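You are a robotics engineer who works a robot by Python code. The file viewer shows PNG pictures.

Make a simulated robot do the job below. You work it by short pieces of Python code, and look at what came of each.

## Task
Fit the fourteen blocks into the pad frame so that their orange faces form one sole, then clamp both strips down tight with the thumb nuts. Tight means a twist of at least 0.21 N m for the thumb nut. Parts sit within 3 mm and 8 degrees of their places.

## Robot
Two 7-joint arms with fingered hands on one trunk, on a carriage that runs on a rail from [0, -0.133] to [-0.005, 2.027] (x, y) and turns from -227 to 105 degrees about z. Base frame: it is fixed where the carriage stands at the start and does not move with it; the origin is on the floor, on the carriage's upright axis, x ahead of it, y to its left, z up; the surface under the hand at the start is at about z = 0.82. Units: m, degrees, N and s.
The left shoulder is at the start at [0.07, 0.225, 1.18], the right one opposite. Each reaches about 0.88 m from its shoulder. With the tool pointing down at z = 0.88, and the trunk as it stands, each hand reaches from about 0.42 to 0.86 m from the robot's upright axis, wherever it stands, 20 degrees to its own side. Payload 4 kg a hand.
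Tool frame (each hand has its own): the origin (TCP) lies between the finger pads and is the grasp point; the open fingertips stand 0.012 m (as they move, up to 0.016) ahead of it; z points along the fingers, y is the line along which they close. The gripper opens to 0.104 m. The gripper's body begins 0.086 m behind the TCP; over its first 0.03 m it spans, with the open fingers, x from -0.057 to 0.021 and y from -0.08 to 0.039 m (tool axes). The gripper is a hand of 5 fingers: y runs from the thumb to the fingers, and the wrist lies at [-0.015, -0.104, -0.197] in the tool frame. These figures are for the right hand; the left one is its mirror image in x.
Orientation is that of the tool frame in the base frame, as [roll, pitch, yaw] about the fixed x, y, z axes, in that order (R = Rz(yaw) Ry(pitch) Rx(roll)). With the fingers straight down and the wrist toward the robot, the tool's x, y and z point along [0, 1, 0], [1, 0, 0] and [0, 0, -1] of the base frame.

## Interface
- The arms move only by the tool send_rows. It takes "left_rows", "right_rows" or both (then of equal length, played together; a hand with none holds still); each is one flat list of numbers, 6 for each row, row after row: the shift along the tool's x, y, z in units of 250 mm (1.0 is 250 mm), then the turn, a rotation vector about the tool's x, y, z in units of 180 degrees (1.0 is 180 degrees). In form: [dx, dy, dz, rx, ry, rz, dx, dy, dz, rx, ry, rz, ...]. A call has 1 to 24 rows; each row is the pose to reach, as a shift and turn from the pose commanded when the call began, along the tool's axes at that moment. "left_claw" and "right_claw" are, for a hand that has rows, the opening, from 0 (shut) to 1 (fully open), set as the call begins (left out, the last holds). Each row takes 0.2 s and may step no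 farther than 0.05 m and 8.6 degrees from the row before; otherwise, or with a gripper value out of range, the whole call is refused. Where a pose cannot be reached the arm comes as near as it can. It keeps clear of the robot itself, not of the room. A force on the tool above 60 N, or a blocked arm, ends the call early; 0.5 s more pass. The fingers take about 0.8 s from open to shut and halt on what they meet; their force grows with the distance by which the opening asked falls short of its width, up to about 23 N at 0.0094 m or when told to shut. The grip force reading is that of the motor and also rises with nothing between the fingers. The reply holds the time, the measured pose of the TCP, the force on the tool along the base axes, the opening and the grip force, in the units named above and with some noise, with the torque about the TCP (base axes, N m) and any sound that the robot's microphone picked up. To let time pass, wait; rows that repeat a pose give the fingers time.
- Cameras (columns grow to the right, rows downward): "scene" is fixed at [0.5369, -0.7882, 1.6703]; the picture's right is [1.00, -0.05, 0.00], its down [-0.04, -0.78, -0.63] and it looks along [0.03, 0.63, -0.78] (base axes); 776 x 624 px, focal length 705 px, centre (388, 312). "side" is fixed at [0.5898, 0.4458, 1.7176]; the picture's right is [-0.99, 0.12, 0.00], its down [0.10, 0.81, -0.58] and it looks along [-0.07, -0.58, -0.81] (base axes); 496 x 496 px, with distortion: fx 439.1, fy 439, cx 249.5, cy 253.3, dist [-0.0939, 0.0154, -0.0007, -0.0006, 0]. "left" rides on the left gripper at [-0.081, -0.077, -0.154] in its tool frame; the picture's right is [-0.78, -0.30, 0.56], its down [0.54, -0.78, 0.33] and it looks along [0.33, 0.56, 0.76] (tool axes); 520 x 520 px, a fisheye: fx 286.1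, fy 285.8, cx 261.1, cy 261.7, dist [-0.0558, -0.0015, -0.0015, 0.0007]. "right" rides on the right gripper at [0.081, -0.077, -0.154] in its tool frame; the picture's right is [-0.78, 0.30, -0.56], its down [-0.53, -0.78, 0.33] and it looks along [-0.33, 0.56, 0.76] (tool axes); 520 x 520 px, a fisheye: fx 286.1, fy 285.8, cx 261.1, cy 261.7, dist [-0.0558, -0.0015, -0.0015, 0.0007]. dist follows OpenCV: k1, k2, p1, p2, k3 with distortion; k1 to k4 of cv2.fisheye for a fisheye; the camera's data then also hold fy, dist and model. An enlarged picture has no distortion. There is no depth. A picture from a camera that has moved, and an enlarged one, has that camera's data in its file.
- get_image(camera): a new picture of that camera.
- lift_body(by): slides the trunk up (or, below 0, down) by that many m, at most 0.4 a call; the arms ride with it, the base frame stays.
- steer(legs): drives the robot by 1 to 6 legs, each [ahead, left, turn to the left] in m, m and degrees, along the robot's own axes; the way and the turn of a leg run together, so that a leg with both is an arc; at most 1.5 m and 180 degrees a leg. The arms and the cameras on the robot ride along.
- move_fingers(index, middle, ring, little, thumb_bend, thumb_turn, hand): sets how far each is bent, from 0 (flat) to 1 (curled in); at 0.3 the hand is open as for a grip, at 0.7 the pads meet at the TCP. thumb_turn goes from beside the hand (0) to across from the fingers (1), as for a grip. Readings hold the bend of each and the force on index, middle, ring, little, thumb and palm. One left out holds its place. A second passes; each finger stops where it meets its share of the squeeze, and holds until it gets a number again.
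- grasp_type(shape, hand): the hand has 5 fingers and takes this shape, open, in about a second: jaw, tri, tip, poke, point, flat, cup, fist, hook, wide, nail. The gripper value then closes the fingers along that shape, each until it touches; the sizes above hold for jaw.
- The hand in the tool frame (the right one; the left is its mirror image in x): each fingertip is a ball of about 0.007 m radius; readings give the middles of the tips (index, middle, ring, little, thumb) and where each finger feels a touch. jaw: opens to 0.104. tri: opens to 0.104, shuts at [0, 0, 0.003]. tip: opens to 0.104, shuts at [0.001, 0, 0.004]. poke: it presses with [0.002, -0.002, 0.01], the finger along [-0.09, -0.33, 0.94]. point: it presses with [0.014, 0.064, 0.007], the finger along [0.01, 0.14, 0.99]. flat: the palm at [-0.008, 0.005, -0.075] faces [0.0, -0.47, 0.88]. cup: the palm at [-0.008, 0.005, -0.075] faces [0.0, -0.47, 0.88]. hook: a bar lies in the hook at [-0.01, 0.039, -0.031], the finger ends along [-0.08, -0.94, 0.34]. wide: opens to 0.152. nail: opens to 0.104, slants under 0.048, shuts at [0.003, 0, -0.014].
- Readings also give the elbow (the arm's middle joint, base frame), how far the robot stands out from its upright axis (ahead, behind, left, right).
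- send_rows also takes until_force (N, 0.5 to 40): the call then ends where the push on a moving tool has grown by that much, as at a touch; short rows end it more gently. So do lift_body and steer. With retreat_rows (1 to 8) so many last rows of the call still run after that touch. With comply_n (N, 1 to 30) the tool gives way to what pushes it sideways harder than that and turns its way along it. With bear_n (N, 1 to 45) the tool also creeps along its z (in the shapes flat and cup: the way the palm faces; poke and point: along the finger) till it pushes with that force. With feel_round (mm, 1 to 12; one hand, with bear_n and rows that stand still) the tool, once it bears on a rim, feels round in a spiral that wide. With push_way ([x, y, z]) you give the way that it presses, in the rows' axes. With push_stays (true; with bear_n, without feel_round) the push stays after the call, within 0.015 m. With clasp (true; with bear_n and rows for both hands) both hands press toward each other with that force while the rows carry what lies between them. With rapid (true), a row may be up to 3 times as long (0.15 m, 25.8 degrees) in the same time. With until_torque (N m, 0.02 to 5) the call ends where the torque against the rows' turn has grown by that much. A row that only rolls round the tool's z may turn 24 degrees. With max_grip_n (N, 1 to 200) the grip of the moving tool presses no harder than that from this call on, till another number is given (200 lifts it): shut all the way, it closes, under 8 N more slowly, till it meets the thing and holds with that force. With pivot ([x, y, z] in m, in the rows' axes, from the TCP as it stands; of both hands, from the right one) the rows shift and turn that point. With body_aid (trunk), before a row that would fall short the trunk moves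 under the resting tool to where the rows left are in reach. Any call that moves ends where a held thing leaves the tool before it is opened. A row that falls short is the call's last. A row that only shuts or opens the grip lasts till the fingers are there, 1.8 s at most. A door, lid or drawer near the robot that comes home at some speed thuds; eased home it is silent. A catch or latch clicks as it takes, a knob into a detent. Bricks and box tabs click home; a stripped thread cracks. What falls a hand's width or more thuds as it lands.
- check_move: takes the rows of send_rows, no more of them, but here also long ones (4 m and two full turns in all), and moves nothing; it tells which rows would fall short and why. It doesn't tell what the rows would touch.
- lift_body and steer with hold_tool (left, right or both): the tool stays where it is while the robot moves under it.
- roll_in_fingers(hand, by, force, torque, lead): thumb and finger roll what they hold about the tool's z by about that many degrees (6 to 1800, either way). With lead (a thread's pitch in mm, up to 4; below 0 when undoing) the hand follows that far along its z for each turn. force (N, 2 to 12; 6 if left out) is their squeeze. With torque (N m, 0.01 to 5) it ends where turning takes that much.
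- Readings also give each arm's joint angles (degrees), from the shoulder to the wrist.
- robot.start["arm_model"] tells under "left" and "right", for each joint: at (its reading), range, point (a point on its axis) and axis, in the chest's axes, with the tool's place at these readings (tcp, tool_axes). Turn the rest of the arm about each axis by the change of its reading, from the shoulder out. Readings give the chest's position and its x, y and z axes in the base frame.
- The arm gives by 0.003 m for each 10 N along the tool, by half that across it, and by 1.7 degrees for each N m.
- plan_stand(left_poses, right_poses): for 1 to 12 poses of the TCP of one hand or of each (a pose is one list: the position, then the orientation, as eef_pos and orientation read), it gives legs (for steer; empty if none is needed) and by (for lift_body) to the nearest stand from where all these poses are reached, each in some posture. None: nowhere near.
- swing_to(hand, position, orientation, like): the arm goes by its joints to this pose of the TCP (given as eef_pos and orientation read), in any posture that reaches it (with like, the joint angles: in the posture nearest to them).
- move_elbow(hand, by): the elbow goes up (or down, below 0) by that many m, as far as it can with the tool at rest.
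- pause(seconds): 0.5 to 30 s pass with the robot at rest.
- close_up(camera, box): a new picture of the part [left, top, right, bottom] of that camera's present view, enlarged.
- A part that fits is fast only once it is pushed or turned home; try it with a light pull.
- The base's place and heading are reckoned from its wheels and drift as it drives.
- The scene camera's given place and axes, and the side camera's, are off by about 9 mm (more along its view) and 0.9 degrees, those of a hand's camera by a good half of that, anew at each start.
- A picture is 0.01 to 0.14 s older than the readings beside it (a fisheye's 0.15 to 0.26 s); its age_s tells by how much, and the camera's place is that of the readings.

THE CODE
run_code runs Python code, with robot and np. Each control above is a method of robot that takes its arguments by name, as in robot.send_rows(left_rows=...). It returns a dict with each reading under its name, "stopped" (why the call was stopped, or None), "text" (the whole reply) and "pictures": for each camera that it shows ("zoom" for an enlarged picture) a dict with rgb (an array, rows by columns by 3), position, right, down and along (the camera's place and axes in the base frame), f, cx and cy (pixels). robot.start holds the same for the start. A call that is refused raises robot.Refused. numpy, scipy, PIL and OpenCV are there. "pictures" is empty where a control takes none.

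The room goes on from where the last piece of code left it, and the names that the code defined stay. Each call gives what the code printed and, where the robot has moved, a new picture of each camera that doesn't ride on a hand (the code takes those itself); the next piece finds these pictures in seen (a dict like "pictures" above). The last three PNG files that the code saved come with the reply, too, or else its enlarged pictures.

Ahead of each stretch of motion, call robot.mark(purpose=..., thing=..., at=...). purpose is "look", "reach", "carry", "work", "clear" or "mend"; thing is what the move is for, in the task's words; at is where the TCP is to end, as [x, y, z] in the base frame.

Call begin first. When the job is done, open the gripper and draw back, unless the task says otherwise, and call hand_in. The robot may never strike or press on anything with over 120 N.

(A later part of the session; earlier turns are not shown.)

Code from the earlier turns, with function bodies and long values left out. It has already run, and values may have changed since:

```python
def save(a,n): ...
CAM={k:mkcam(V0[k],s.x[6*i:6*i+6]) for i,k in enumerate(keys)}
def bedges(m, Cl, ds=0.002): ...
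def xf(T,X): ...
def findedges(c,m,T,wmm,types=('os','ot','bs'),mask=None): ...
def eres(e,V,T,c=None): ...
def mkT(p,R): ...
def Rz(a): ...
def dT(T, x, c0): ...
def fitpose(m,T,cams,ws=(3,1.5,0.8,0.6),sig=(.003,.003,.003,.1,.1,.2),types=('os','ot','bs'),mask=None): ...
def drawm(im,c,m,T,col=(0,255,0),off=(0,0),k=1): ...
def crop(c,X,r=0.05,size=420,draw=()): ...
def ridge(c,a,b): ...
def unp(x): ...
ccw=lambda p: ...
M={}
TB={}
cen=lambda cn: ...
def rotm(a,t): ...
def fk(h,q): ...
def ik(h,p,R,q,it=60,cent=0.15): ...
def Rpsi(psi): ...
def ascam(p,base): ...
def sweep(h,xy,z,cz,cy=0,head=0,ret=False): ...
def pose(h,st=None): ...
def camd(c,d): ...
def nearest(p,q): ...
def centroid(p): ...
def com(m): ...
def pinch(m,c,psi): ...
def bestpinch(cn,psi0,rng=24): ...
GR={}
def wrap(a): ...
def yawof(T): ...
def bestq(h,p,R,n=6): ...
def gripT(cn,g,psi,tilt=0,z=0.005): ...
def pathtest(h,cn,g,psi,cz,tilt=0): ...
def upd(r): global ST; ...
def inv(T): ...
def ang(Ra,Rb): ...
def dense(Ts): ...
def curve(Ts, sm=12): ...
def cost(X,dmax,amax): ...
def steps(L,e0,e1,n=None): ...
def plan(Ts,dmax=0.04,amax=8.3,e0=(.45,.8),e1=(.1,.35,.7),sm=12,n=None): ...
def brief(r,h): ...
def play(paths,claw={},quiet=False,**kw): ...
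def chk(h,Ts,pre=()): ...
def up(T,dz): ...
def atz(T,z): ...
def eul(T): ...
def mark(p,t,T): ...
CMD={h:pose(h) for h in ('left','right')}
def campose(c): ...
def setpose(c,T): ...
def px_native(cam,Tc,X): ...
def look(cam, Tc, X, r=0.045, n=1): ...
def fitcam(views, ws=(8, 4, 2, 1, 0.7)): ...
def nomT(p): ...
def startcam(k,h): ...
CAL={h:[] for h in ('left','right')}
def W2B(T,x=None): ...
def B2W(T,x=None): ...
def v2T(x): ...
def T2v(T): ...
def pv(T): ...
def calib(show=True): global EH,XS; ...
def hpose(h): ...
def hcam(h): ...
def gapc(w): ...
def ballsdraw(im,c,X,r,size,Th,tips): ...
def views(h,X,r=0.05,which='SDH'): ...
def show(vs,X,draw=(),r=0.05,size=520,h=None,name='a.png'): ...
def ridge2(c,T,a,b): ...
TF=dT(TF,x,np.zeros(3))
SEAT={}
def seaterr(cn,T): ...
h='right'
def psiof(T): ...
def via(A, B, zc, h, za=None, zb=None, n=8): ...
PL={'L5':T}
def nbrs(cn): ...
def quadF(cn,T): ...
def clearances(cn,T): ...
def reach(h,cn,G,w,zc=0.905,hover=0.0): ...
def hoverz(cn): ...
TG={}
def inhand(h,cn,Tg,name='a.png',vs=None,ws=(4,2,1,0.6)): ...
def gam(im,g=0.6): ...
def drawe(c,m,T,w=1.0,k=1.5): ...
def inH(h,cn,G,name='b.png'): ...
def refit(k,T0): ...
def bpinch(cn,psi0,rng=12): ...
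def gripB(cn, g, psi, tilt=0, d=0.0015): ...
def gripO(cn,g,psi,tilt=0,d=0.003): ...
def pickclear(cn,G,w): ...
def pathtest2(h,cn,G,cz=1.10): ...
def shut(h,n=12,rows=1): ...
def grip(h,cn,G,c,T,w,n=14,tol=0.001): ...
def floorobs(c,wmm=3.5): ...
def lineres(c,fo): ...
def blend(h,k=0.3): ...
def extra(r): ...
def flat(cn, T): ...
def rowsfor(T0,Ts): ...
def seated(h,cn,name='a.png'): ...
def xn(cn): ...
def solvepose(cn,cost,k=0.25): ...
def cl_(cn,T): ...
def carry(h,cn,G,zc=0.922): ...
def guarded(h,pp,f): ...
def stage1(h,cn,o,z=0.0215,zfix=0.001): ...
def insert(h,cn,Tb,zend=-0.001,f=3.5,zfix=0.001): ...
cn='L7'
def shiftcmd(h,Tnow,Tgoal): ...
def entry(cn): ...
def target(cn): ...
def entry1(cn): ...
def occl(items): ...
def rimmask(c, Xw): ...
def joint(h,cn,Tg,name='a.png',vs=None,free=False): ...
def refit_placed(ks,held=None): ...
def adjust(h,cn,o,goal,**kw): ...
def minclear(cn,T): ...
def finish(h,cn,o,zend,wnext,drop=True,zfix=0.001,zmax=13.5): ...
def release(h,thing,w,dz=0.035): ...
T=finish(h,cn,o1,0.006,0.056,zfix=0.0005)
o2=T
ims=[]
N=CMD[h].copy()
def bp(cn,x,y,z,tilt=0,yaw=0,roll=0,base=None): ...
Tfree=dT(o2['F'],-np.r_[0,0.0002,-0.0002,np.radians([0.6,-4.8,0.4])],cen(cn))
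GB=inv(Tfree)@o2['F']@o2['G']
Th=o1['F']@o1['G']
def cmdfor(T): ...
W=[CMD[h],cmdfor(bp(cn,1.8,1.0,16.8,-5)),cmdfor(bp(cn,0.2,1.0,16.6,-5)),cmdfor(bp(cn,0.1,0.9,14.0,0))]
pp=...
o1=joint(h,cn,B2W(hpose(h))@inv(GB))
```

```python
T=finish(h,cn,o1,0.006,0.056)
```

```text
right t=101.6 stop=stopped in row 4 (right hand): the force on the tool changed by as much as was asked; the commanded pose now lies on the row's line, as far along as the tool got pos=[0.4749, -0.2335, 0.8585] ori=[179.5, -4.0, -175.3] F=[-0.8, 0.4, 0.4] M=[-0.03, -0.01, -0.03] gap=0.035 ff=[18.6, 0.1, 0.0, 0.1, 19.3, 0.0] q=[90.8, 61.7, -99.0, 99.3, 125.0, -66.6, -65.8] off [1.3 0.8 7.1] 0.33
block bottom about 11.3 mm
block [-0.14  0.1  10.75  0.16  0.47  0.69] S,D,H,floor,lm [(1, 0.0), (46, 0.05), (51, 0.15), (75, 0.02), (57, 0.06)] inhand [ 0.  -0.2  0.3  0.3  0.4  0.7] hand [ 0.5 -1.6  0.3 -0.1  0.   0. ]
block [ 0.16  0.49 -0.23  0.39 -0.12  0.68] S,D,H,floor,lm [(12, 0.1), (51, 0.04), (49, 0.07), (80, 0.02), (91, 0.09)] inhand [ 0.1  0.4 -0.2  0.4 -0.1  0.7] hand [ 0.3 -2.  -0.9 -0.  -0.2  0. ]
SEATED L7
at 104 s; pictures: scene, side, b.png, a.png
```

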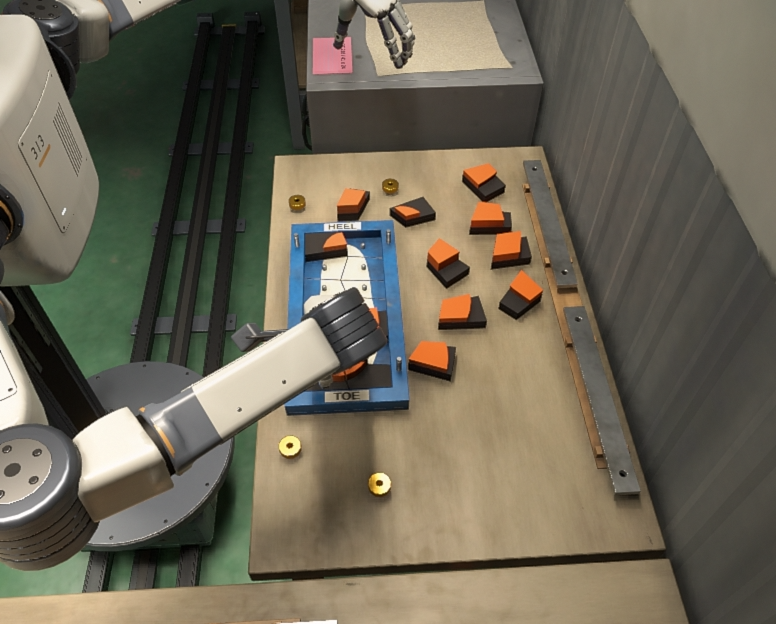

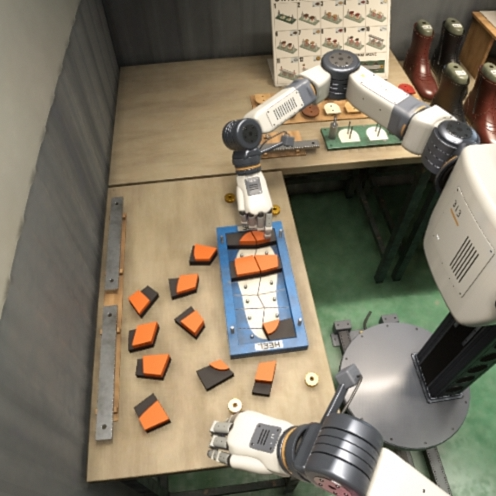

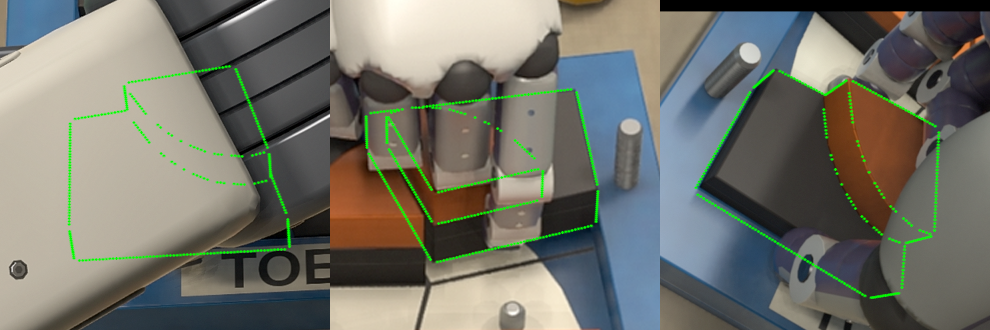

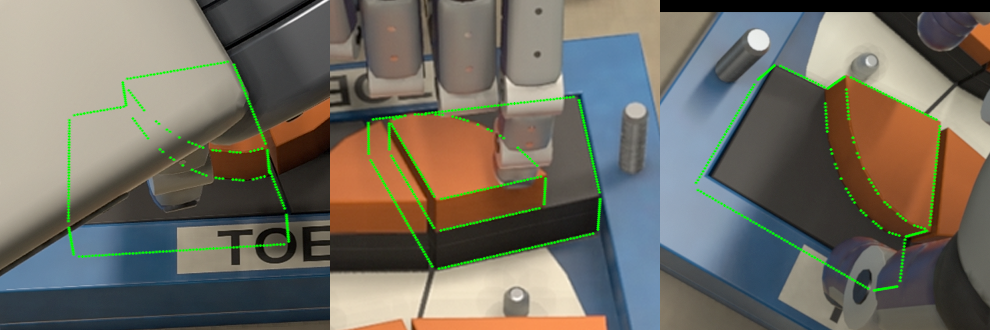

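```python
for k,pr in (('L6',range(165,178,3)),('R6',range(-21,-8,3)),('L2',range(-15,0,3))):
    m=M[k]; print(k,np.round(com(m)*1000,1),np.round(m['org']*1000).tolist())
    for psi in pr:
        n=np.array([-np.sin(np.radians(psi)),np.cos(np.radians(psi))])
        for o_ in np.arange(-0.006,0.0061,0.002):
            g=pinch(m,com(m)+n*o_,psi)
            if g and max(g['ang'])<(12.5 if k=='L6' else 6) and (k=='L6' or abs(o_)<0.003):
                G=gripO(k,g,psi,0,0.001); print('  ',psi,round(o_*1000),'w %.0f'%(g['w']*1000),np.round(g['ang']),'edge %.1f'%(g['edge']*1000),[(a,float(b),c_) for a,b,c_ in pickclear(k,G,g['w']+0.006)]); GR[k,psi,round(o_*1000)]=g
print(cl_('L6',entry('L6')),cl_('R6',entry('R6')))
```

```text
L6 [-33.8 -87.2] [[-55.0, -65.0], [-54.0, -84.0], [-51.0, -100.0], [-46.0, -110.0], [-12.0, -106.0], [1.0, -71.0]]
   171 -6 w 51 [12. 11.] edge 11.7 [('index', 61.8, 'frame'), ('thumb', -5.8, 'frame')]
   171 -4 w 50 [12. 11.] edge 13.7 [('index', 62.2, 'frame'), ('thumb', -4.7, 'frame')]
   171 -2 w 49 [12. 11.] edge 15.8 [('index', 62.6, 'frame'), ('thumb', -3.6, 'frame')]
   171 0 w 48 [12. 11.] edge 16.5 [('index', 63.0, 'frame'), ('thumb', -2.4, 'frame')]
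R6 [ 28.4 -89.5] [[32.0, -111.0], [38.0, -100.0], [44.0, -84.0], [48.0, -66.0], [3.0, -71.0], [-10.0, -106.0]]
   -21 -2 w 43 [1. 1.] edge 9.6 [('index', 37.4, 'L2'), ('thumb', 41.9, 'frame')]
   -21 0 w 43 [1. 1.] edge 7.6 [('index', 36.0, 'L2'), ('thumb', 42.3, 'frame')]
   -21 2 w 43 [1. 1.] edge 5.6 [('index', 34.7, 'L2'), ('thumb', 42.8, 'frame')]
   -18 -2 w 43 [2. 2.] edge 11.5 [('index', 36.5, 'L2'), ('thumb', 41.4, 'frame')]
   -18 0 w 43 [2. 2.] edge 9.5 [('index', 35.2, 'L2'), ('thumb', 41.8, 'frame')]
   -18 2 w 43 [2. 2.] edge 7.5 [('index', 33.9, 'L2'), ('thumb', 42.3, 'frame')]
   -15 -2 w 43 [5. 5.] edge 13.5 [('index', 35.7, 'L2'), ('thumb', 40.9, 'frame')]
   -15 0 w 43 [5. 5.] edge 11.5 [('index', 34.4, 'L2'), ('thumb', 41.3, 'frame')]
   -15 2 w 43 [5. 5.] edge 9.5 [('index', 33.2, 'L2'), ('thumb', 41.8, 'frame')]
L2 [-26.6  88.3] [[-33.0, 108.0], [-35.0, 100.0], [-35.0, 92.0], [-37.0, 68.0], [-7.0, 64.0], [5.0, 112.0]]
   -9 -2 w 34 [5. 5.] edge 19.5 [('index', 48.0, 'L4'), ('thumb', 42.5, 'R6')]
   -9 0 w 34 [5. 5.] edge 17.5 [('index', 46.2, 'L4'), ('thumb', 41.4, 'R6')]
   -9 2 w 34 [5. 4.] edge 15.6 [('index', 44.4, 'L4'), ('thumb', 40.3, 'R6')]
([0.23, -0.11, 0.37], [('w', [0.8, 1.2]), ('L7', [0.8, 0.4]), ('L5', [0.5, 0.5])]) ([-0.45, -0.02, -0.2], [('R7', [0.4, 0.3]), ('w', [1.0, 0.8]), ('R5', [0.4, 0.4])])
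at 104 s; pictures: none, as the robot has not moved
```

```python
src11=r'''
SOFT=(.08,.3,.65)
def still(pp,n=2): return pp+pp[-1:]*n
def fit24(W,**kw):
    # as few rows as the limits allow
    for am,dm in ((8.3,0.04),(8.5,0.048)):
        pp=still(plan(W,amax=am,dmax=dm,**kw))
        if len(pp)<=24: return pp
    return pp
def reach(h,cn,G,w,zc=0.905,hover=0.0,other=None):
    A=W2B(TB[cn]@G); mark('reach','block',A)
    W=via(CMD[h],up(A,hover),zc,h,zb=A[2,3]+0.03); pp=fit24(W,sm=7,e1=SOFT); kw={}
    if len(pp)>24:
        for am in (9.5,10.5,11.5,13,15):
            pp=still(plan(W,amax=am,dmax=0.05,sm=7,e1=(.06,.25,.55))); kw={'rapid':True}
            if len(pp)<=24: break
    c=chk(h,pp)
    if c!='every row is in reach': raise RuntimeError(c)
    paths={h:pp}
    if other: paths[other[0]]=plan(other[1],n=len(pp),sm=10)
    r=play(paths,claw={h:gapc(w)},**kw)
    if r['stopped']: raise RuntimeError(r['stopped'])
    c=look(h,hcam(h),xf(TB[cn],cen(cn)),0.05)
    T,inf=fitpose(M[cn],TB[cn],[c],(3,1.5,0.8,0.6),sig=(.003,.003,.0008,.0008,.0008,.02))
    Gn=inv(T)@B2W(hpose(h)); e=(Gn[:3,3]-G[:3,3]-[0,0,hover])
    print('grip error in block axes',np.round(e*1000,2),inf['info'],np.round(inf['x']*([1000]*3+[57.3]*3),2))
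    save(crop(c,xf(T,cen(cn)),0.05,300,[(M[cn],T)]),'c.png')
    return c,T,e
def grip(h,cn,G,c,T,w,n=18,tol=0.001):
    CAL[h].append((hpose(h),TB[cn]@inv(T)@campose(c),None,1.5))
    d=(T@G)[:3,3]-B2W(hpose(h))[:3,3]; dl=CMD[h][:3,:3].T@d
    if abs(dl[0])>tol*1.8 or abs(dl[2])>tol*0.8 or abs(dl[1])>0.003:
        N=CMD[h].copy(); N[:3,3]+=d; play({h:[N]},quiet=True)
    r=shut(h,n); calib(0)
    if abs(r[h+'_finger_gap']-(w-0.0065))>0.0045: raise RuntimeError('odd gap %.4f for %.4f'%(r[h+'_finger_gap'],w))
    return r
def carry(h,cn,G,zc=0.922,E1=None):
    TG[cn]=target(cn); E1=entry1(cn) if E1 is None else E1
    B=W2B(up(E1,hoverz(cn))@G); mark('carry','block',W2B(TG[cn]@G))
    zc=max(zc+G[2,3]-0.028,B[2,3]+0.02)
    pp=fit24(via(CMD[h],B,zc,h),sm=7,e0=(.25,.6),e1=SOFT); c=chk(h,pp)
    if c!='every row is in reach': raise RuntimeError(c)
    if len(pp)>24:
        k=max(2,len(pp)-24); r=play({h:pp[:k]},quiet=True)
        if r['stopped']: raise RuntimeError(r['stopped'])
        pp=pp[k:]
    r=play({h:pp})
    if r['stopped']: raise RuntimeError(r['stopped'])
    o=joint(h,cn,B2W(hpose(h))@inv(G)); CAL[h].append((o['hp'],o['Tc'],None,0.8)); print(cl_(cn,o['F'])); return o
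def glide(h,cn,o,goals,dmax=0.0025,f=None,measure=True):
    W=[CMD[h]]+[shiftcmd(h,o['F'],g) for g in goals]; pp=[]
    for a,b in zip(W,W[1:]): pp+=plan([a,b],dmax=dmax,amax=2,e0=(),e1=(),sm=0)
    r=guarded(h,still(pp),f) if f else play({h:still(pp)})
    if not measure: return r
    o1=joint(h,cn,B2W(hpose(h))@inv(o['G'])); o1['stopped']=r['stopped']; return o1
def insert(h,cn,Tb,zend=-0.001,f=3.5,zfix=0.0):
    z0=seaterr(cn,Tb)[2]/1000; En=entry(cn); TG[cn]=target(cn); W=[CMD[h]]; pp=[]; zz=pose(h)[2,3]
    if z0>0.016:
        a=shiftcmd(h,Tb,up(En,max(0.0205,z0-0.002))); pp=plan([CMD[h],a],dmax=0.002,amax=2,e0=(),e1=(),sm=0)
        b=shiftcmd(h,Tb,up(En,0.0160)); pp+=plan([a,b],dmax=0.0012,e0=(),e1=(),sm=0); W=[b]
    if zend<0.011: W.append(shiftcmd(h,Tb,up(TG[cn],min(0.011,z0-0.001))))
    W.append(shiftcmd(h,Tb,up(TG[cn],zend)))
    pp+=plan(W,dmax=0.003,e0=(.6,),e1=(.5,),sm=0); r=guarded(h,pp,f)
    zb=z0+pose(h)[2,3]-zz; print('block bottom about %.1f mm'%(zb*1000)); return r,zb
'''
exec(src11); blend(h,0.3)
cn='R6'; g=GR[cn,-15,0]; G=gripO(cn,g,-15,0,0.001)
c,T,e=reach(h,cn,G,g['w']+0.010,hover=0.0008)
assert np.abs(e).max()<0.004
grip(h,cn,G,c,T,g['w'])
o=carry(h,cn,G,E1=bp(cn,2.0,0.8,0))
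```

```text
right t=107.3 stop=None pos=[0.6742, -0.1201, 0.85] ori=[180.0, -0.1, 81.7] F=[-0.3, 0.3, 0.0] M=[0.05, -0.01, 0.0] gap=0.0529 ff=[0.1, 0.0, 0.1, 0.0, 0.0, 0.0] q=[99.4, 26.8, -113.0, 85.7, 61.7, -60.2, 80.1] off [ 2.  -1.  -1.2] 0.17
grip error in block axes [ 0.82 -1.32 -0.52] [(172, 218, 0.05)] [ 0.01  0.72 -0.09 -0.01  0.02  0.05]
right t=108.5 stop=None pos=[0.6741, -0.1203, 0.8498] ori=[180.0, -0.1, 81.7] F=[-0.9, 0.1, -0.5] M=[0.0, 0.0, 0.01] gap=0.0382 ff=[15.1, 0.0, 0.0, 0.1, 14.9, 0.0] q=[99.4, 26.8, -113.0, 85.7, 61.7, -60.2, 80.1] off [ 1.9 -1.2 -1.4] 0.17
right t=110.8 stop=None pos=[0.5285, -0.1897, 0.8964] ori=[-180.0, 0.0, 75.3] F=[0.1, 0.2, -0.4] M=[-0.02, 0.03, -0.02] gap=0.0355 ff=[17.5, 0.0, 0.1, 0.0, 17.6, 0.1] q=[109.9, 47.3, -114.9, 121.8, 58.0, -75.2, 95.8] off [ 1.1 -0.3  0.7] 0.16
block [ 0.26  0.96 37.6  -1.21  0.06  0.51] S,D,H,floor,lm [(111, 0.04), (111, 0.1), (138, 0.11), (138, 0.06), (174, 0.33)] inhand [-1.7  1.4  0.1 -1.   0.1  0.4] hand [-0.6 -0.8 -0.2 -0.2 -0.   0. ]
([0.26, 0.96, 0.51], [('R7', [1.0, 1.9]), ('w', [-0.0, 0.4]), ('R5', [-1.0, -0.2])])
at 111 s; pictures: scene, side, c.png, a.png
```

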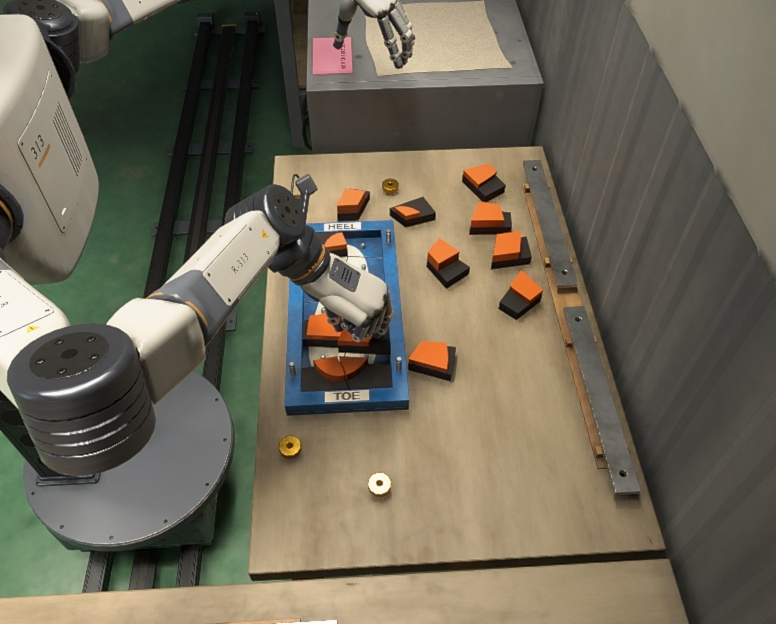

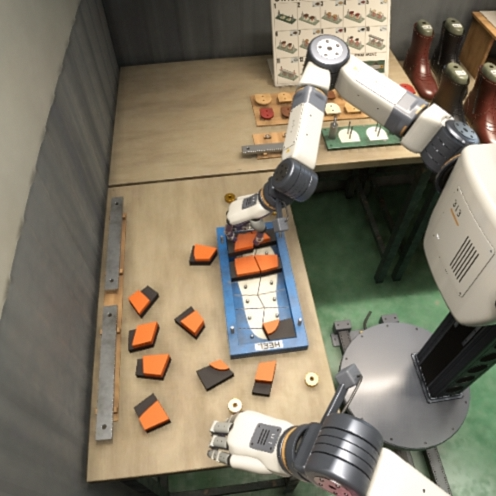

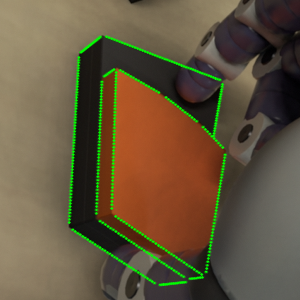

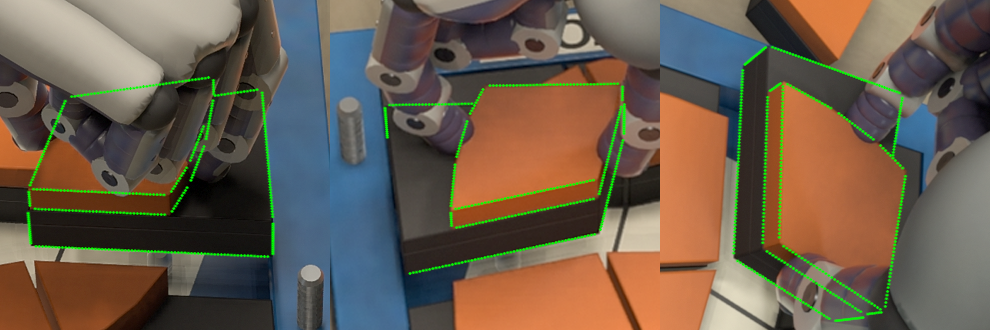

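```python
refit_placed(['R7','L7','L5','R5'],(M[cn],o['F'])); print(cl_(cn,entry(cn)))
o1=glide(h,cn,o,[bp(cn,1.5,1.2,35.5),bp(cn,1.5,1.2,30.5),bp(cn,1,-2.1,30.3),bp(cn,1,-1.0,29),bp(cn,1,-0.8,21.5),bp(cn,0.5,2.1,21.5),bp(cn,-0.6,0,21)],dmax=0.003,f=5)
refit_placed(['R7','L7','L5','R5'],(M[cn],o1['F'])); print(cl_(cn,o1['F'])); print(cl_(cn,entry(cn)))
```

```text
R7 [ 0.43  0.67 -0.08] -> [0.29 0.58 0.5 ] [(58, 187, 0.08), (2, 159, 0.09)] [0.06 0.05 0.2 ]
L7 [0.11 0.3  0.68] -> [-0.01  0.3   0.6 ] [(54, 148, 0.13), (36, 194, 0.07)] [0.07 0.05 0.21]
L5 [-0.11 -0.48  0.2 ] -> [-0.12 -0.5   0.27] [(73, 184, 0.05), (106, 215, 0.04)] [0.03 0.03 0.09]
R5 [ 0.02 -0.55 -0.2 ] -> [-0.74 -0.59 -0.18] [None, (85, 166, 0.05)] [0.07 0.04 0.12]
([-0.48, -0.09, 0.11], [('R7', [0.7, 0.3]), ('w', [0.9, 0.9]), ('R5', [0.3, 0.6])])
right t=113.6 stop=None pos=[0.5281, -0.1924, 0.8781] ori=[-179.7, -1.0, 74.4] F=[0.2, 0.1, -0.8] M=[-0.03, 0.03, 0.02] gap=0.035 ff=[17.7, 0.0, 0.0, 0.0, 17.7, 0.1] q=[108.6, 47.6, -116.4, 121.7, 55.9, -73.3, 97.9] off [ 1.6 -1.5 -1. ] 0.29
block [ 0.52 -0.76 19.8  -0.79  0.31  1.33] S,D,H,floor,lm [(82, 0.05), (87, 0.08), (111, 0.08), (145, 0.02), (152, 0.17)] inhand [ 0.2 -0.6 -0.2 -0.7  0.   1.4] hand [ 0.2 -0.1 -0.3 -0.2  0.2  0.1]
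R7 [0.29 0.58 0.5 ] -> [0.31 0.66 1.01] [(28, 187, 0.05), (6, 159, 0.13)] [0.06 0.08 0.32]
L7 [-0.01  0.3   0.6 ] -> [-0.01  0.27  0.55] [(53, 148, 0.14), (29, 194, 0.06)] [0.06 0.05 0.2 ]
L5 [-0.12 -0.5   0.27] -> [-0.12 -0.5   0.26] [(65, 184, 0.05), (106, 215, 0.04)] [0.03 0.03 0.1 ]
R5 [-0.74 -0.59 -0.18] -> [-0.67 -0.71 -0.11] [None, (71, 166, 0.06)] [0.07 0.05 0.13]
([0.52, -0.76, 1.33], [('R7', [-0.3, 0.1]), ('w', [-0.6, 0.5]), ('R5', [0.2, 1.8])])
([-0.37, -0.13, 0.37], [('R7', [0.8, 0.1]), ('w', [0.7, 1.0]), ('R5', [0.1, 0.6])])
at 114 s; pictures: scene, side, a.png
```

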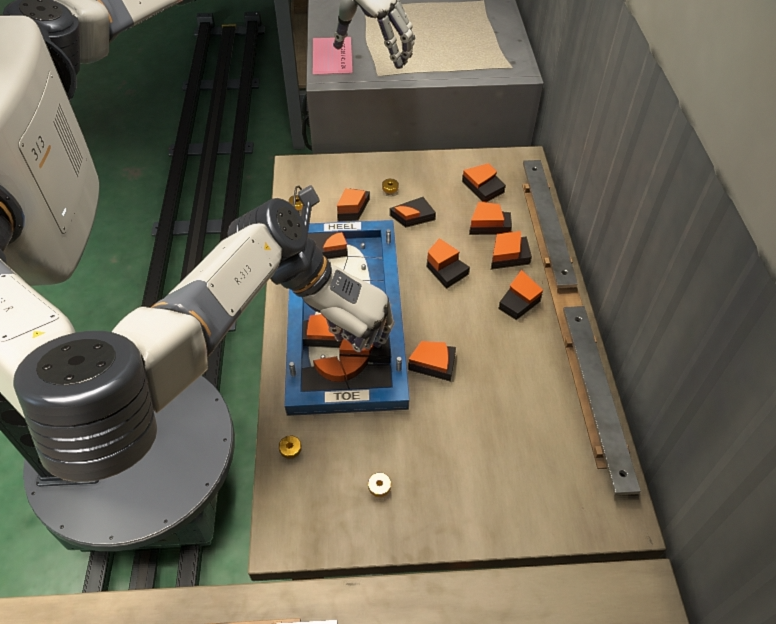

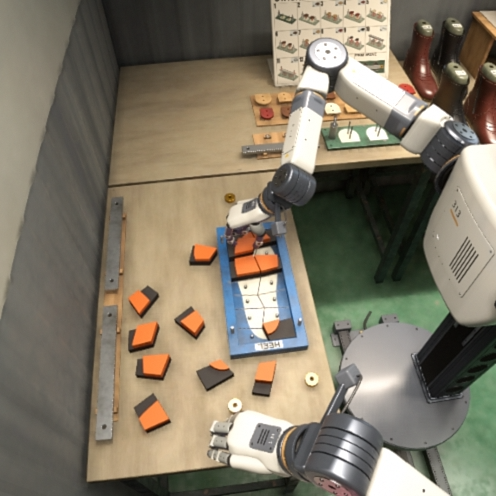

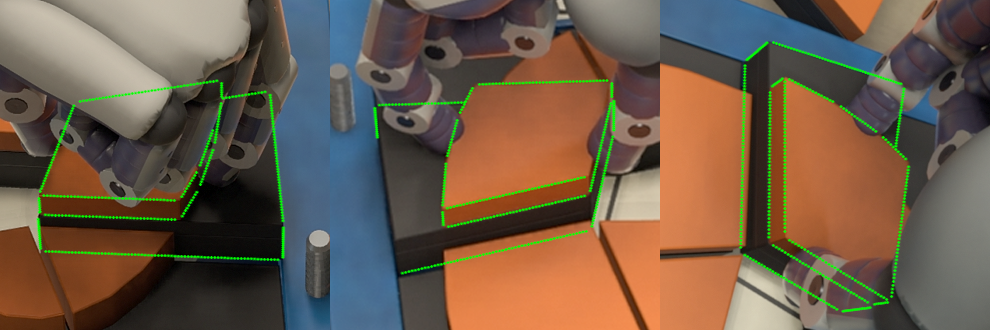

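```python
o2=glide(h,cn,o1,[bp(cn,0.5,-0.8,22),bp(cn,0.5,-4.6,22),bp(cn,0.5,4.2,22),bp(cn,-0.6,0,21)],dmax=0.0025)
refit_placed(['R7','L7','L5','R5'],(M[cn],o2['F'])); print(cl_(cn,o2['F'])); print(cl_(cn,entry(cn)))
```

```text
right t=115.9 stop=None pos=[0.5269, -0.1914, 0.8806] ori=[-179.9, -2.0, 73.5] F=[0.2, -0.3, -0.7] M=[0.01, 0.0, 0.01] gap=0.0351 ff=[17.5, 0.0, 0.0, 0.1, 17.4, 0.0] q=[108.2, 48.4, -115.7, 122.5, 55.4, -73.7, 99.2] off [ 1.7 -1.   0.4] 0.2
block [-1.05 -0.25 21.78  0.41 -0.17 -0.66] S,D,H,floor,lm [(84, 0.05), (87, 0.1), (113, 0.07), (144, 0.01), (147, 0.3)] inhand [-0.2  0.4  0.4  0.1  0.1 -0.9] hand [-0.2 -1.1 -0.6  0.1  0.   0.1]
R7 [0.31 0.66 1.01] -> [ 0.08 -0.15  0.71] [(45, 187, 0.03), (5, 159, 0.2)] [0.06 0.05 0.23]
L7 [-0.01  0.27  0.55] -> [0.02 0.26 0.51] [(50, 148, 0.12), (32, 194, 0.06)] [0.05 0.05 0.18]
L5 [-0.12 -0.5   0.26] -> [-0.12 -0.5   0.27] [(62, 184, 0.05), (104, 215, 0.04)] [0.03 0.03 0.1 ]
R5 [-0.67 -0.71 -0.11] -> [-0.84  0.45  0.24] [None, (84, 166, 0.08)] [0.07 0.05 0.13]
([-1.05, -0.25, -0.66], [('R7', [1.9, 0.2]), ('w', [1.8, 1.2]), ('R5', [2.1, 1.2])])
([-0.95, 0.06, 0.27], [('R7', [1.6, 1.1]), ('w', [1.3, 1.5]), ('R5', [1.3, 1.3])])
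at 116 s; pictures: scene, side, a.png
```

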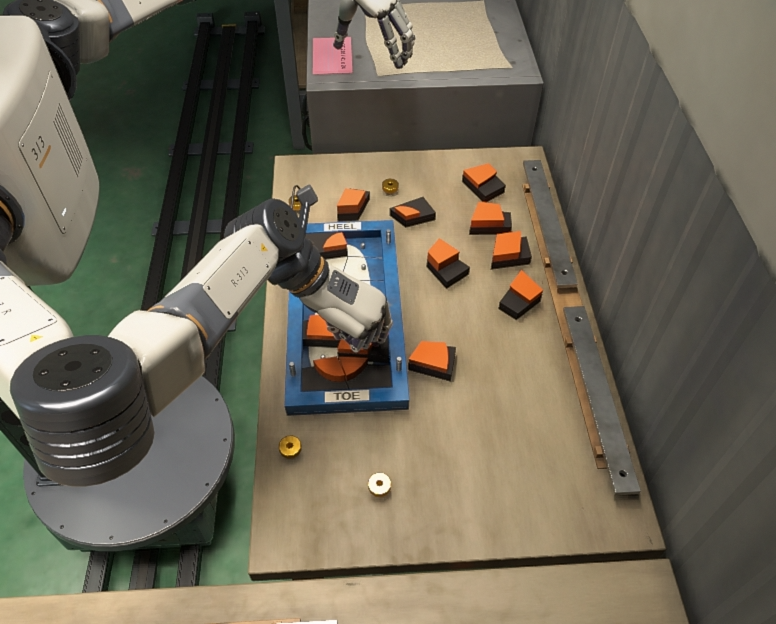

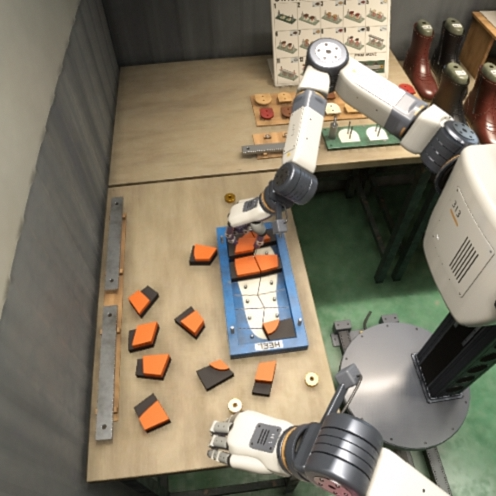

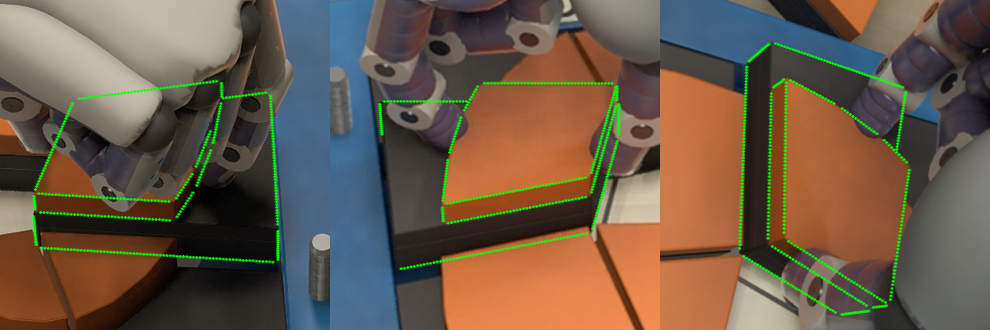

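```python
def target(cn):
    T=solvepose(cn,lambda n,d:np.exp(-(d-(0 if n in PL or n=='w' else 0.5))/0.6),0.9)
    if xn(cn) not in PL: T=bp(cn,0.5 if cn[0]=='R' else -0.5,0,0,base=T)
    return T
T=finish(h,cn,o2,-0.001,0.053,drop=False)
```

```text
right t=118.8 stop=None pos=[0.5282, -0.1915, 0.8583] ori=[-179.5, -1.5, 74.0] F=[-0.7, -0.3, 0.9] M=[-0.01, 0.0, -0.01] gap=0.0345 ff=[16.3, 0.1, 0.0, 0.1, 17.0, 0.0] q=[105.7, 47.3, -117.3, 121.4, 52.5, -72.3, 100.4] off [ 1.5 -1.4  0.9] 0.36
block bottom about -0.5 mm
block [-0.15  0.4   0.07  0.02 -0.35  1.85] S,D,H,floor,lm [(35, 0.07), (54, 0.05), (57, 0.05), (126, 0.04), (168, 0.25)] inhand [-0.2  0.4  0.1  0.  -0.4  1.9] hand [ 0.7 -1.2 -0.1 -0.3  0.2 -0. ]
SEATED R6
at 121 s; pictures: scene, side, a.png
```

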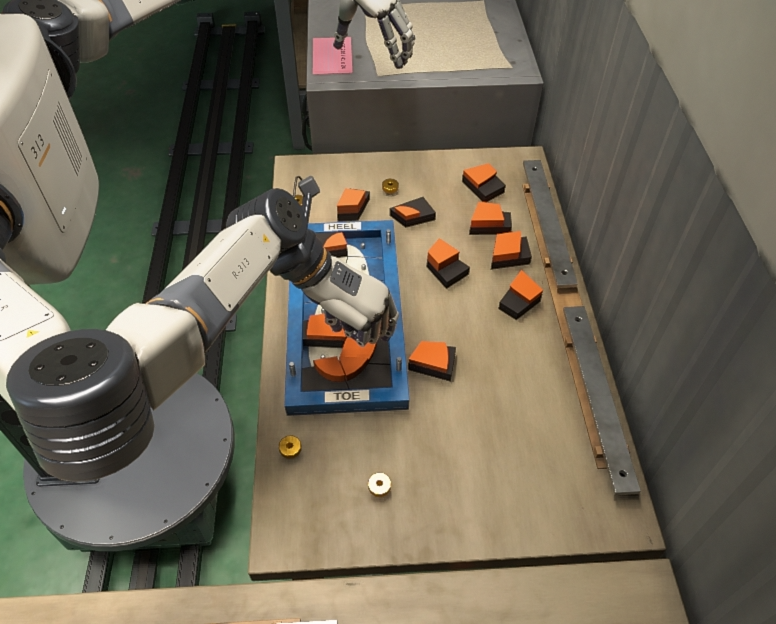

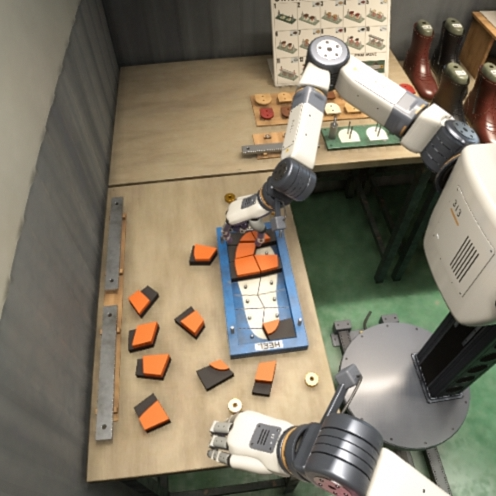

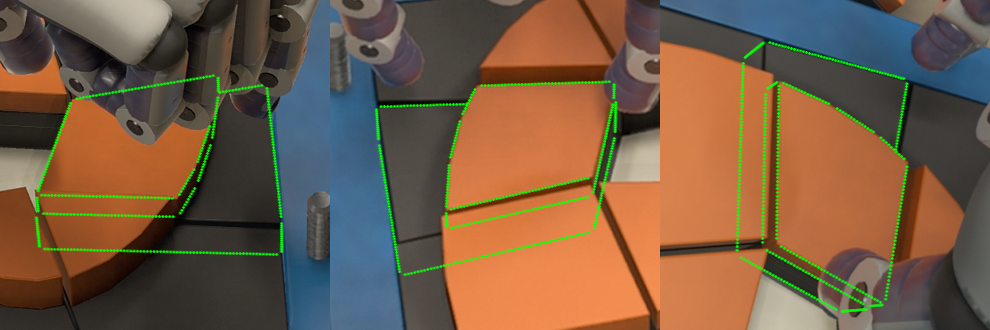

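```python
cn='L6'; g=pinch(M[cn],com(M[cn]),-90); print(g['ang'],g['w'],g['edge']); G=gripO(cn,g,-90,0,0.0012); print(pickclear(cn,G,g['w']+0.01),pathtest2(h,cn,G))
c,T,e=reach(h,cn,G,g['w']+0.011)
assert np.abs(e).max()<0.004
grip(h,cn,G,c,T,g['w'])
refit_placed(['R7','L7','L5','R5','R6']); print(cl_(cn,entry(cn)))
o=carry(h,cn,G,E1=bp(cn,-3.0,0.6,0))
```

```text
(np.float64(7.677221857322407), np.float64(6.986098223555937)) 0.04155394867792692 0.011583887221088796
[('index', np.float64(42.2), 'frame'), ('thumb', np.float64(25.0), 'frame')] pick 76 margins 40/5/5 el 71
right t=124.5 stop=None pos=[0.633, -0.2063, 0.8481] ori=[-179.9, -0.2, 165.3] F=[-0.2, 1.0, 0.0] M=[-0.01, -0.02, 0.02] gap=0.0533 ff=[0.1, 0.0, 0.0, 0.0, 0.1, 0.0] q=[89.7, 42.8, -99.2, 71.2, 124.2, -58.3, -58.6] off [ 1.2 -2.7 -1.9] 0.48
grip error in block axes [-0.39  1.85  0.07] [(142, 203, 0.04)] [ 0.66  0.54 -1.01 -0.    0.02 -0.02]
right t=126.1 stop=None pos=[0.633, -0.2065, 0.8481] ori=[-179.9, -0.2, 165.3] F=[-0.4, -0.4, -0.4] M=[-0.03, 0.0, -0.01] gap=0.0361 ff=[16.7, 0.0, 0.0, 0.0, 17.2, 0.0] q=[89.7, 42.8, -99.2, 71.2, 124.2, -58.3, -58.5] off [ 1.2 -2.9 -1.9] 0.48
R7 [ 0.08 -0.15  0.71] -> [ 0.3  -0.25  0.64] [None, (36, 159, 0.03)] [0.1  0.05 0.25]
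L7 [0.02 0.26 0.51] -> [0.08 0.33 0.84] [None, (64, 194, 0.06)] [0.06 0.05 0.21]
L5 [-0.12 -0.5   0.27] -> [-0.11 -0.48  0.21] [(80, 184, 0.03), (105, 215, 0.04)] [0.03 0.03 0.09]
R5 [-0.84  0.45  0.24] -> [-0.81  0.49  0.23] [(14, 200, 0.08), (62, 166, 0.05)] [0.07 0.04 0.12]
R6 [-0.29  0.39  1.85] -> [-0.13  0.31  1.98] [None, (56, 203, 0.12)] [0.09 0.07 0.23]
([0.1, -0.08, 0.44], [('w', [0.7, 1.1]), ('L7', [0.8, 0.3]), ('R6', [2.0, 1.0]), ('L5', [0.4, 0.6])])
right t=132.1 stop=None pos=[0.4701, -0.1926, 0.8935] ori=[179.9, 0.0, 0.3] F=[-0.4, 0.0, 0.4] M=[0.02, -0.01, -0.03] gap=0.0347 ff=[16.5, 0.1, 0.0, 0.1, 16.6, 0.0] q=[115.6, 26.6, -122.3, 110.7, 96.1, -100.1, 165.2] off [ 1.8 -2.3 -1.8] 0.22
block [-1.47 -2.74 36.61 -0.16  0.43  1.56] S,D,H,floor,lm [(100, 0.02), (86, 0.08), (110, 0.06), (138, 0.01), (220, 0.1)] inhand [-0.4 -0.5  0.3 -0.1  0.4  1.5] hand [ 1.1 -1.7 -0.  -0.1 -0.  -0. ]
([-1.47, -2.74, 1.56], [('w', [-1.4, -0.0]), ('L7', [-2.2, -1.6]), ('R6', [2.5, 2.2]), ('L5', [2.6, 4.0])])
at 132 s; pictures: scene, side, c.png, a.png
```

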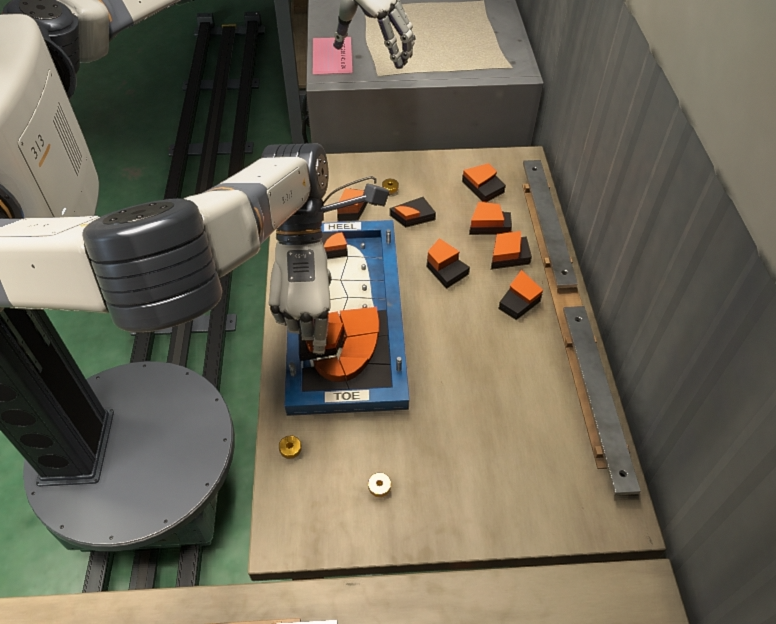

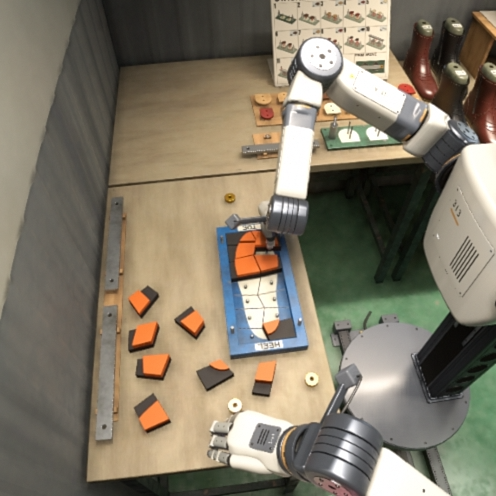

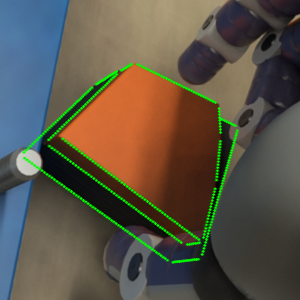

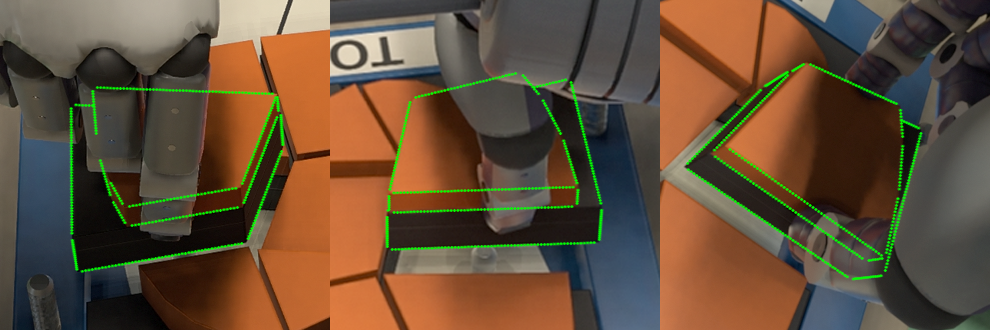

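```python
o1=glide(h,cn,o,[bp(cn,-3,1.0,35.8),bp(cn,-3,1.0,30.8),bp(cn,-2,-3.7,30.5),bp(cn,-3,-0.7,30),bp(cn,-3,-0.5,22.5),bp(cn,-1.5,3.8,22.5),bp(cn,3.6,0.3,22.5),bp(cn,0.2,0,21.3)],dmax=0.003,f=8)
refit_placed(['R6','L7','L5'],(M[cn],o1['F'])); print(cl_(cn,o1['F'])); print(cl_(cn,entry(cn)))
```

```text
right t=135.5 stop=stopped in row 15 (right hand): the force on the tool changed by as much as was asked; the commanded pose now lies on the row's line, as far along as the tool got pos=[0.4699, -0.1875, 0.8843] ori=[-179.7, -0.7, -1.7] F=[-0.9, -3.3, 3.0] M=[0.02, 0.03, 0.0] gap=0.0352 ff=[18.4, 0.0, 0.0, 0.0, 16.1, 0.1] q=[114.0, 25.8, -122.0, 110.2, 96.1, -99.6, 168.0] off [0.  0.1 4.4] 0.38
block [-2.58  2.85 27.46  0.61 -0.11 -1.95] S,D,H,floor,lm [(78, 0.03), (71, 0.08), (87, 0.05), (145, 0.02), (215, 0.19)] inhand [ 0.3 -0.4  0.6  0.3  0.  -1.7] hand [-2.1 -0.6  1.9  0.2 -0.  -0. ]
R6 [-0.13  0.31  1.98] -> [-0.36  0.37  1.75] [(34, 196, 0.04), (41, 203, 0.05)] [0.04 0.06 0.14]
L7 [0.08 0.33 0.84] -> [0.2  0.15 1.  ] [(50, 148, 0.1), (21, 194, 0.02)] [0.05 0.06 0.2 ]
L5 [-0.11 -0.48  0.21] -> [ 0.11 -0.18  0.25] [(12, 184, 0.1), (78, 215, 0.02)] [0.03 0.04 0.12]
([-2.58, 2.85, -1.95], [('w', [-0.9, -2.6]), ('L7', [5.8, 3.0]), ('R6', [5.5, 3.1]), ('L5', [-0.5, -3.1])])
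([0.14, 0.02, 0.51], [('w', [0.7, 1.1]), ('L7', [1.2, 0.6]), ('R6', [1.6, 0.8]), ('L5', [0.6, 0.8])])
at 136 s; pictures: scene, side, a.png
```

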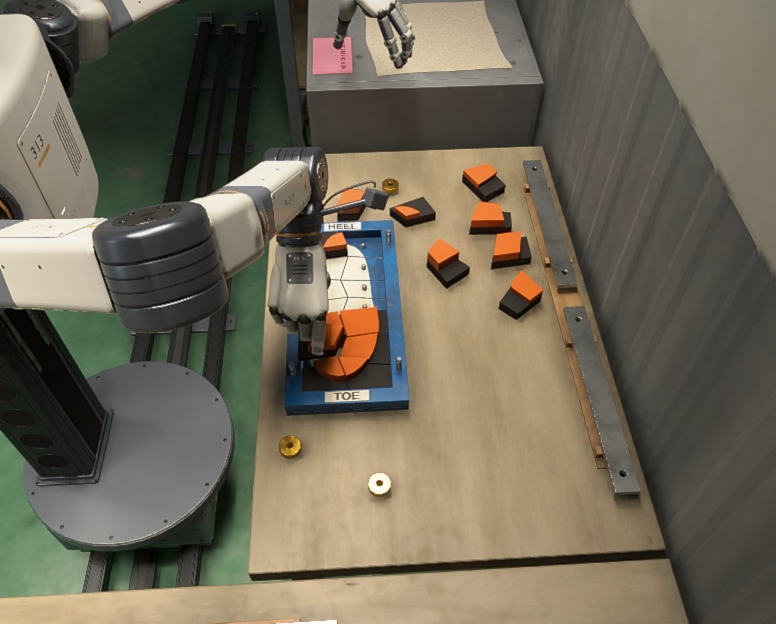

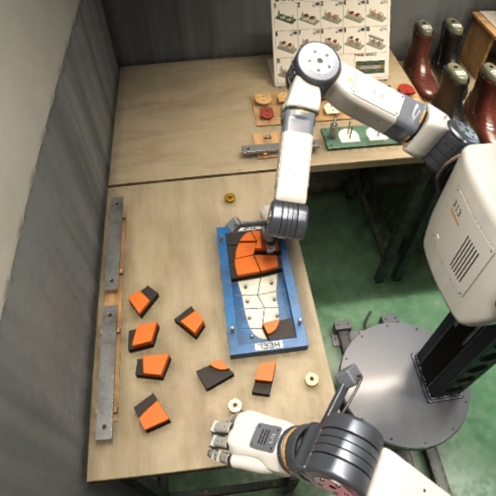

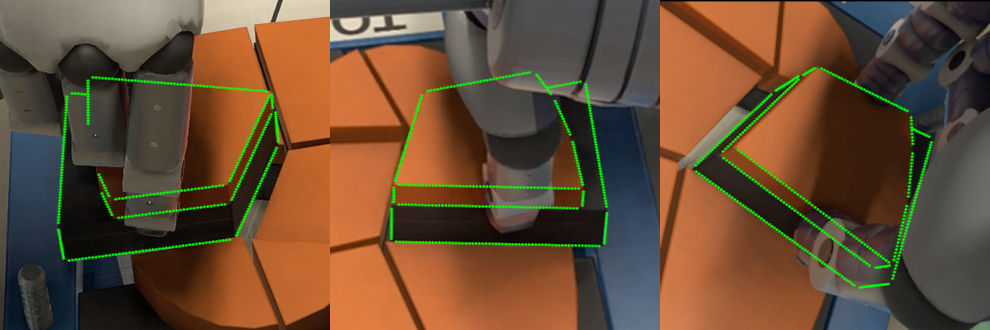

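```python
CMD[h]=pose(h)
o2=glide(h,cn,o1,[bp(cn,-2.6,2.85,30,yaw=-1.95),bp(cn,-3.5,-0.3,30,yaw=0.4)],dmax=0.003); print(cl_(cn,o2['F']))
```

```text
right t=136.6 stop=None pos=[0.4694, -0.1879, 0.8844] ori=[179.7, -0.4, 1.0] F=[1.0, -0.2, 2.1] M=[0.1, 0.02, -0.03] gap=0.0351 ff=[16.7, 0.0, 0.1, 0.1, 17.5, 0.0] q=[114.2, 25.8, -122.2, 111.2, 94.8, -99.7, 166.4] off [ 0.4  2.4 -2.4] 0.4
block [-2.13  2.86 27.29  0.71 -0.13 -1.66] S,D,H,floor,lm [(80, 0.05), (62, 0.1), (90, 0.07), (140, 0.02), (213, 0.2)] inhand [ 1.2  0.5 -0.2  0.8 -0.3 -2.3] hand [-1.3  1.3 -1.  -0.   0.1  0.2]
([-2.13, 2.86, -1.66], [('w', [-0.6, -2.0]), ('L7', [5.6, 3.0]), ('R6', [5.0, 2.8]), ('L5', [-0.7, -3.0])])
at 137 s; pictures: scene, side, a.png
```

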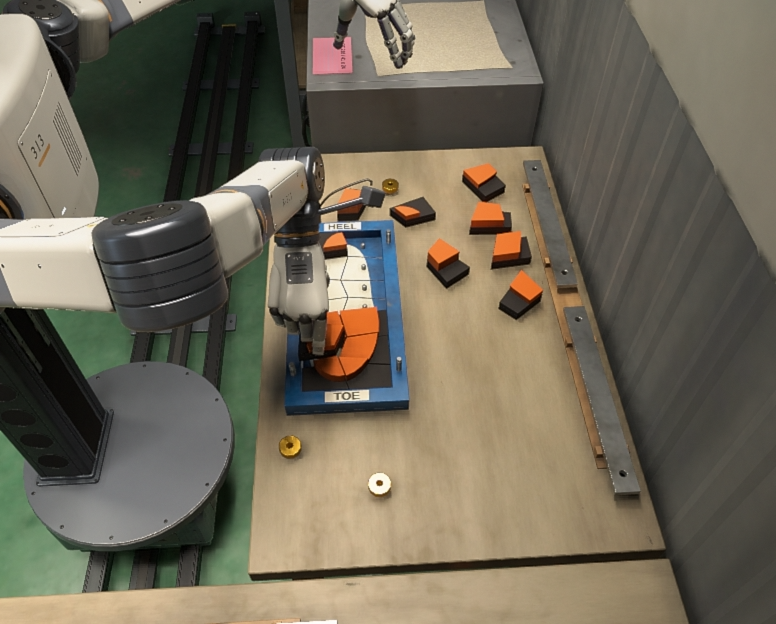

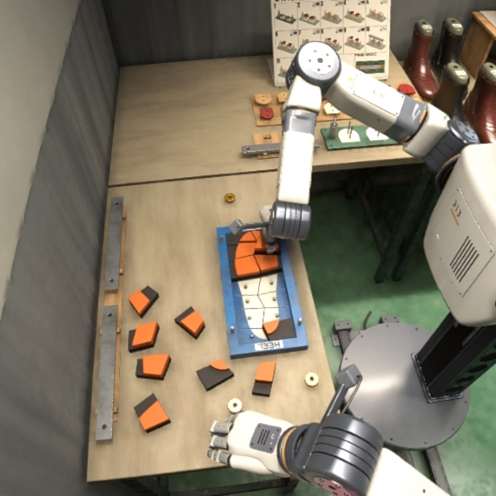

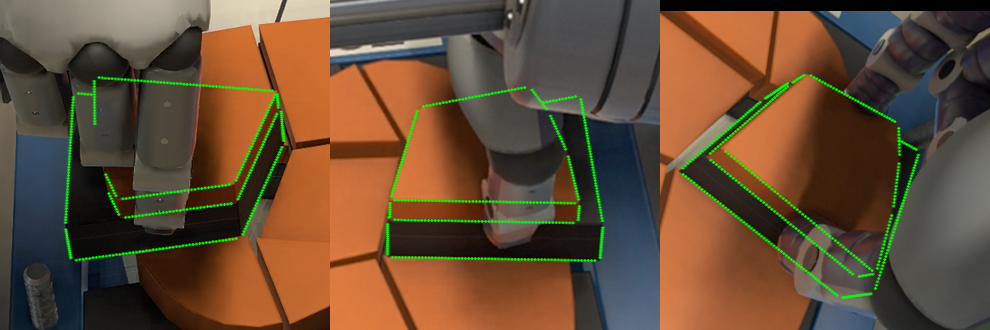

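```python
r=play({h:still(plan([CMD[h],up(CMD[h],0.0045)],dmax=0.003,e0=(),e1=()))})
CMD[h]=CMD[h]@v2T(T2v(inv(CMD[h])@pose(h))*0.8)
o3=joint(h,cn,B2W(hpose(h))@inv(o['G'])); print(cl_(cn,o3['F']))
```

```text
right t=137.5 stop=None pos=[0.4691, -0.1868, 0.8879] ori=[179.7, -0.4, 0.9] F=[0.3, -0.4, 0.0] M=[0.01, 0.03, 0.01] gap=0.0352 ff=[16.9, 0.1, 0.0, 0.0, 16.9, 0.0] q=[114.4, 25.8, -122.0, 111.0, 95.1, -100.0, 166.1] off [ 0.1  3.5 -3.4] 0.31
block [-1.98  1.84 29.82 -0.47 -0.18  0.43] S,D,H,floor,lm [(98, 0.02), (67, 0.08), (92, 0.21), (138, 0.03), (216, 0.2)] inhand [ 1.5  0.1  1.1 -0.3 -0.2 -1.9] hand [-1.  -1.3 -1.8  0.2  0.   0.1]
([-1.98, 1.84, 0.43], [('w', [-1.4, -1.0]), ('L7', [3.3, 2.7]), ('R6', [4.2, 3.3]), ('L5', [-0.9, -0.8])])
at 138 s; pictures: scene, side, a.png
```

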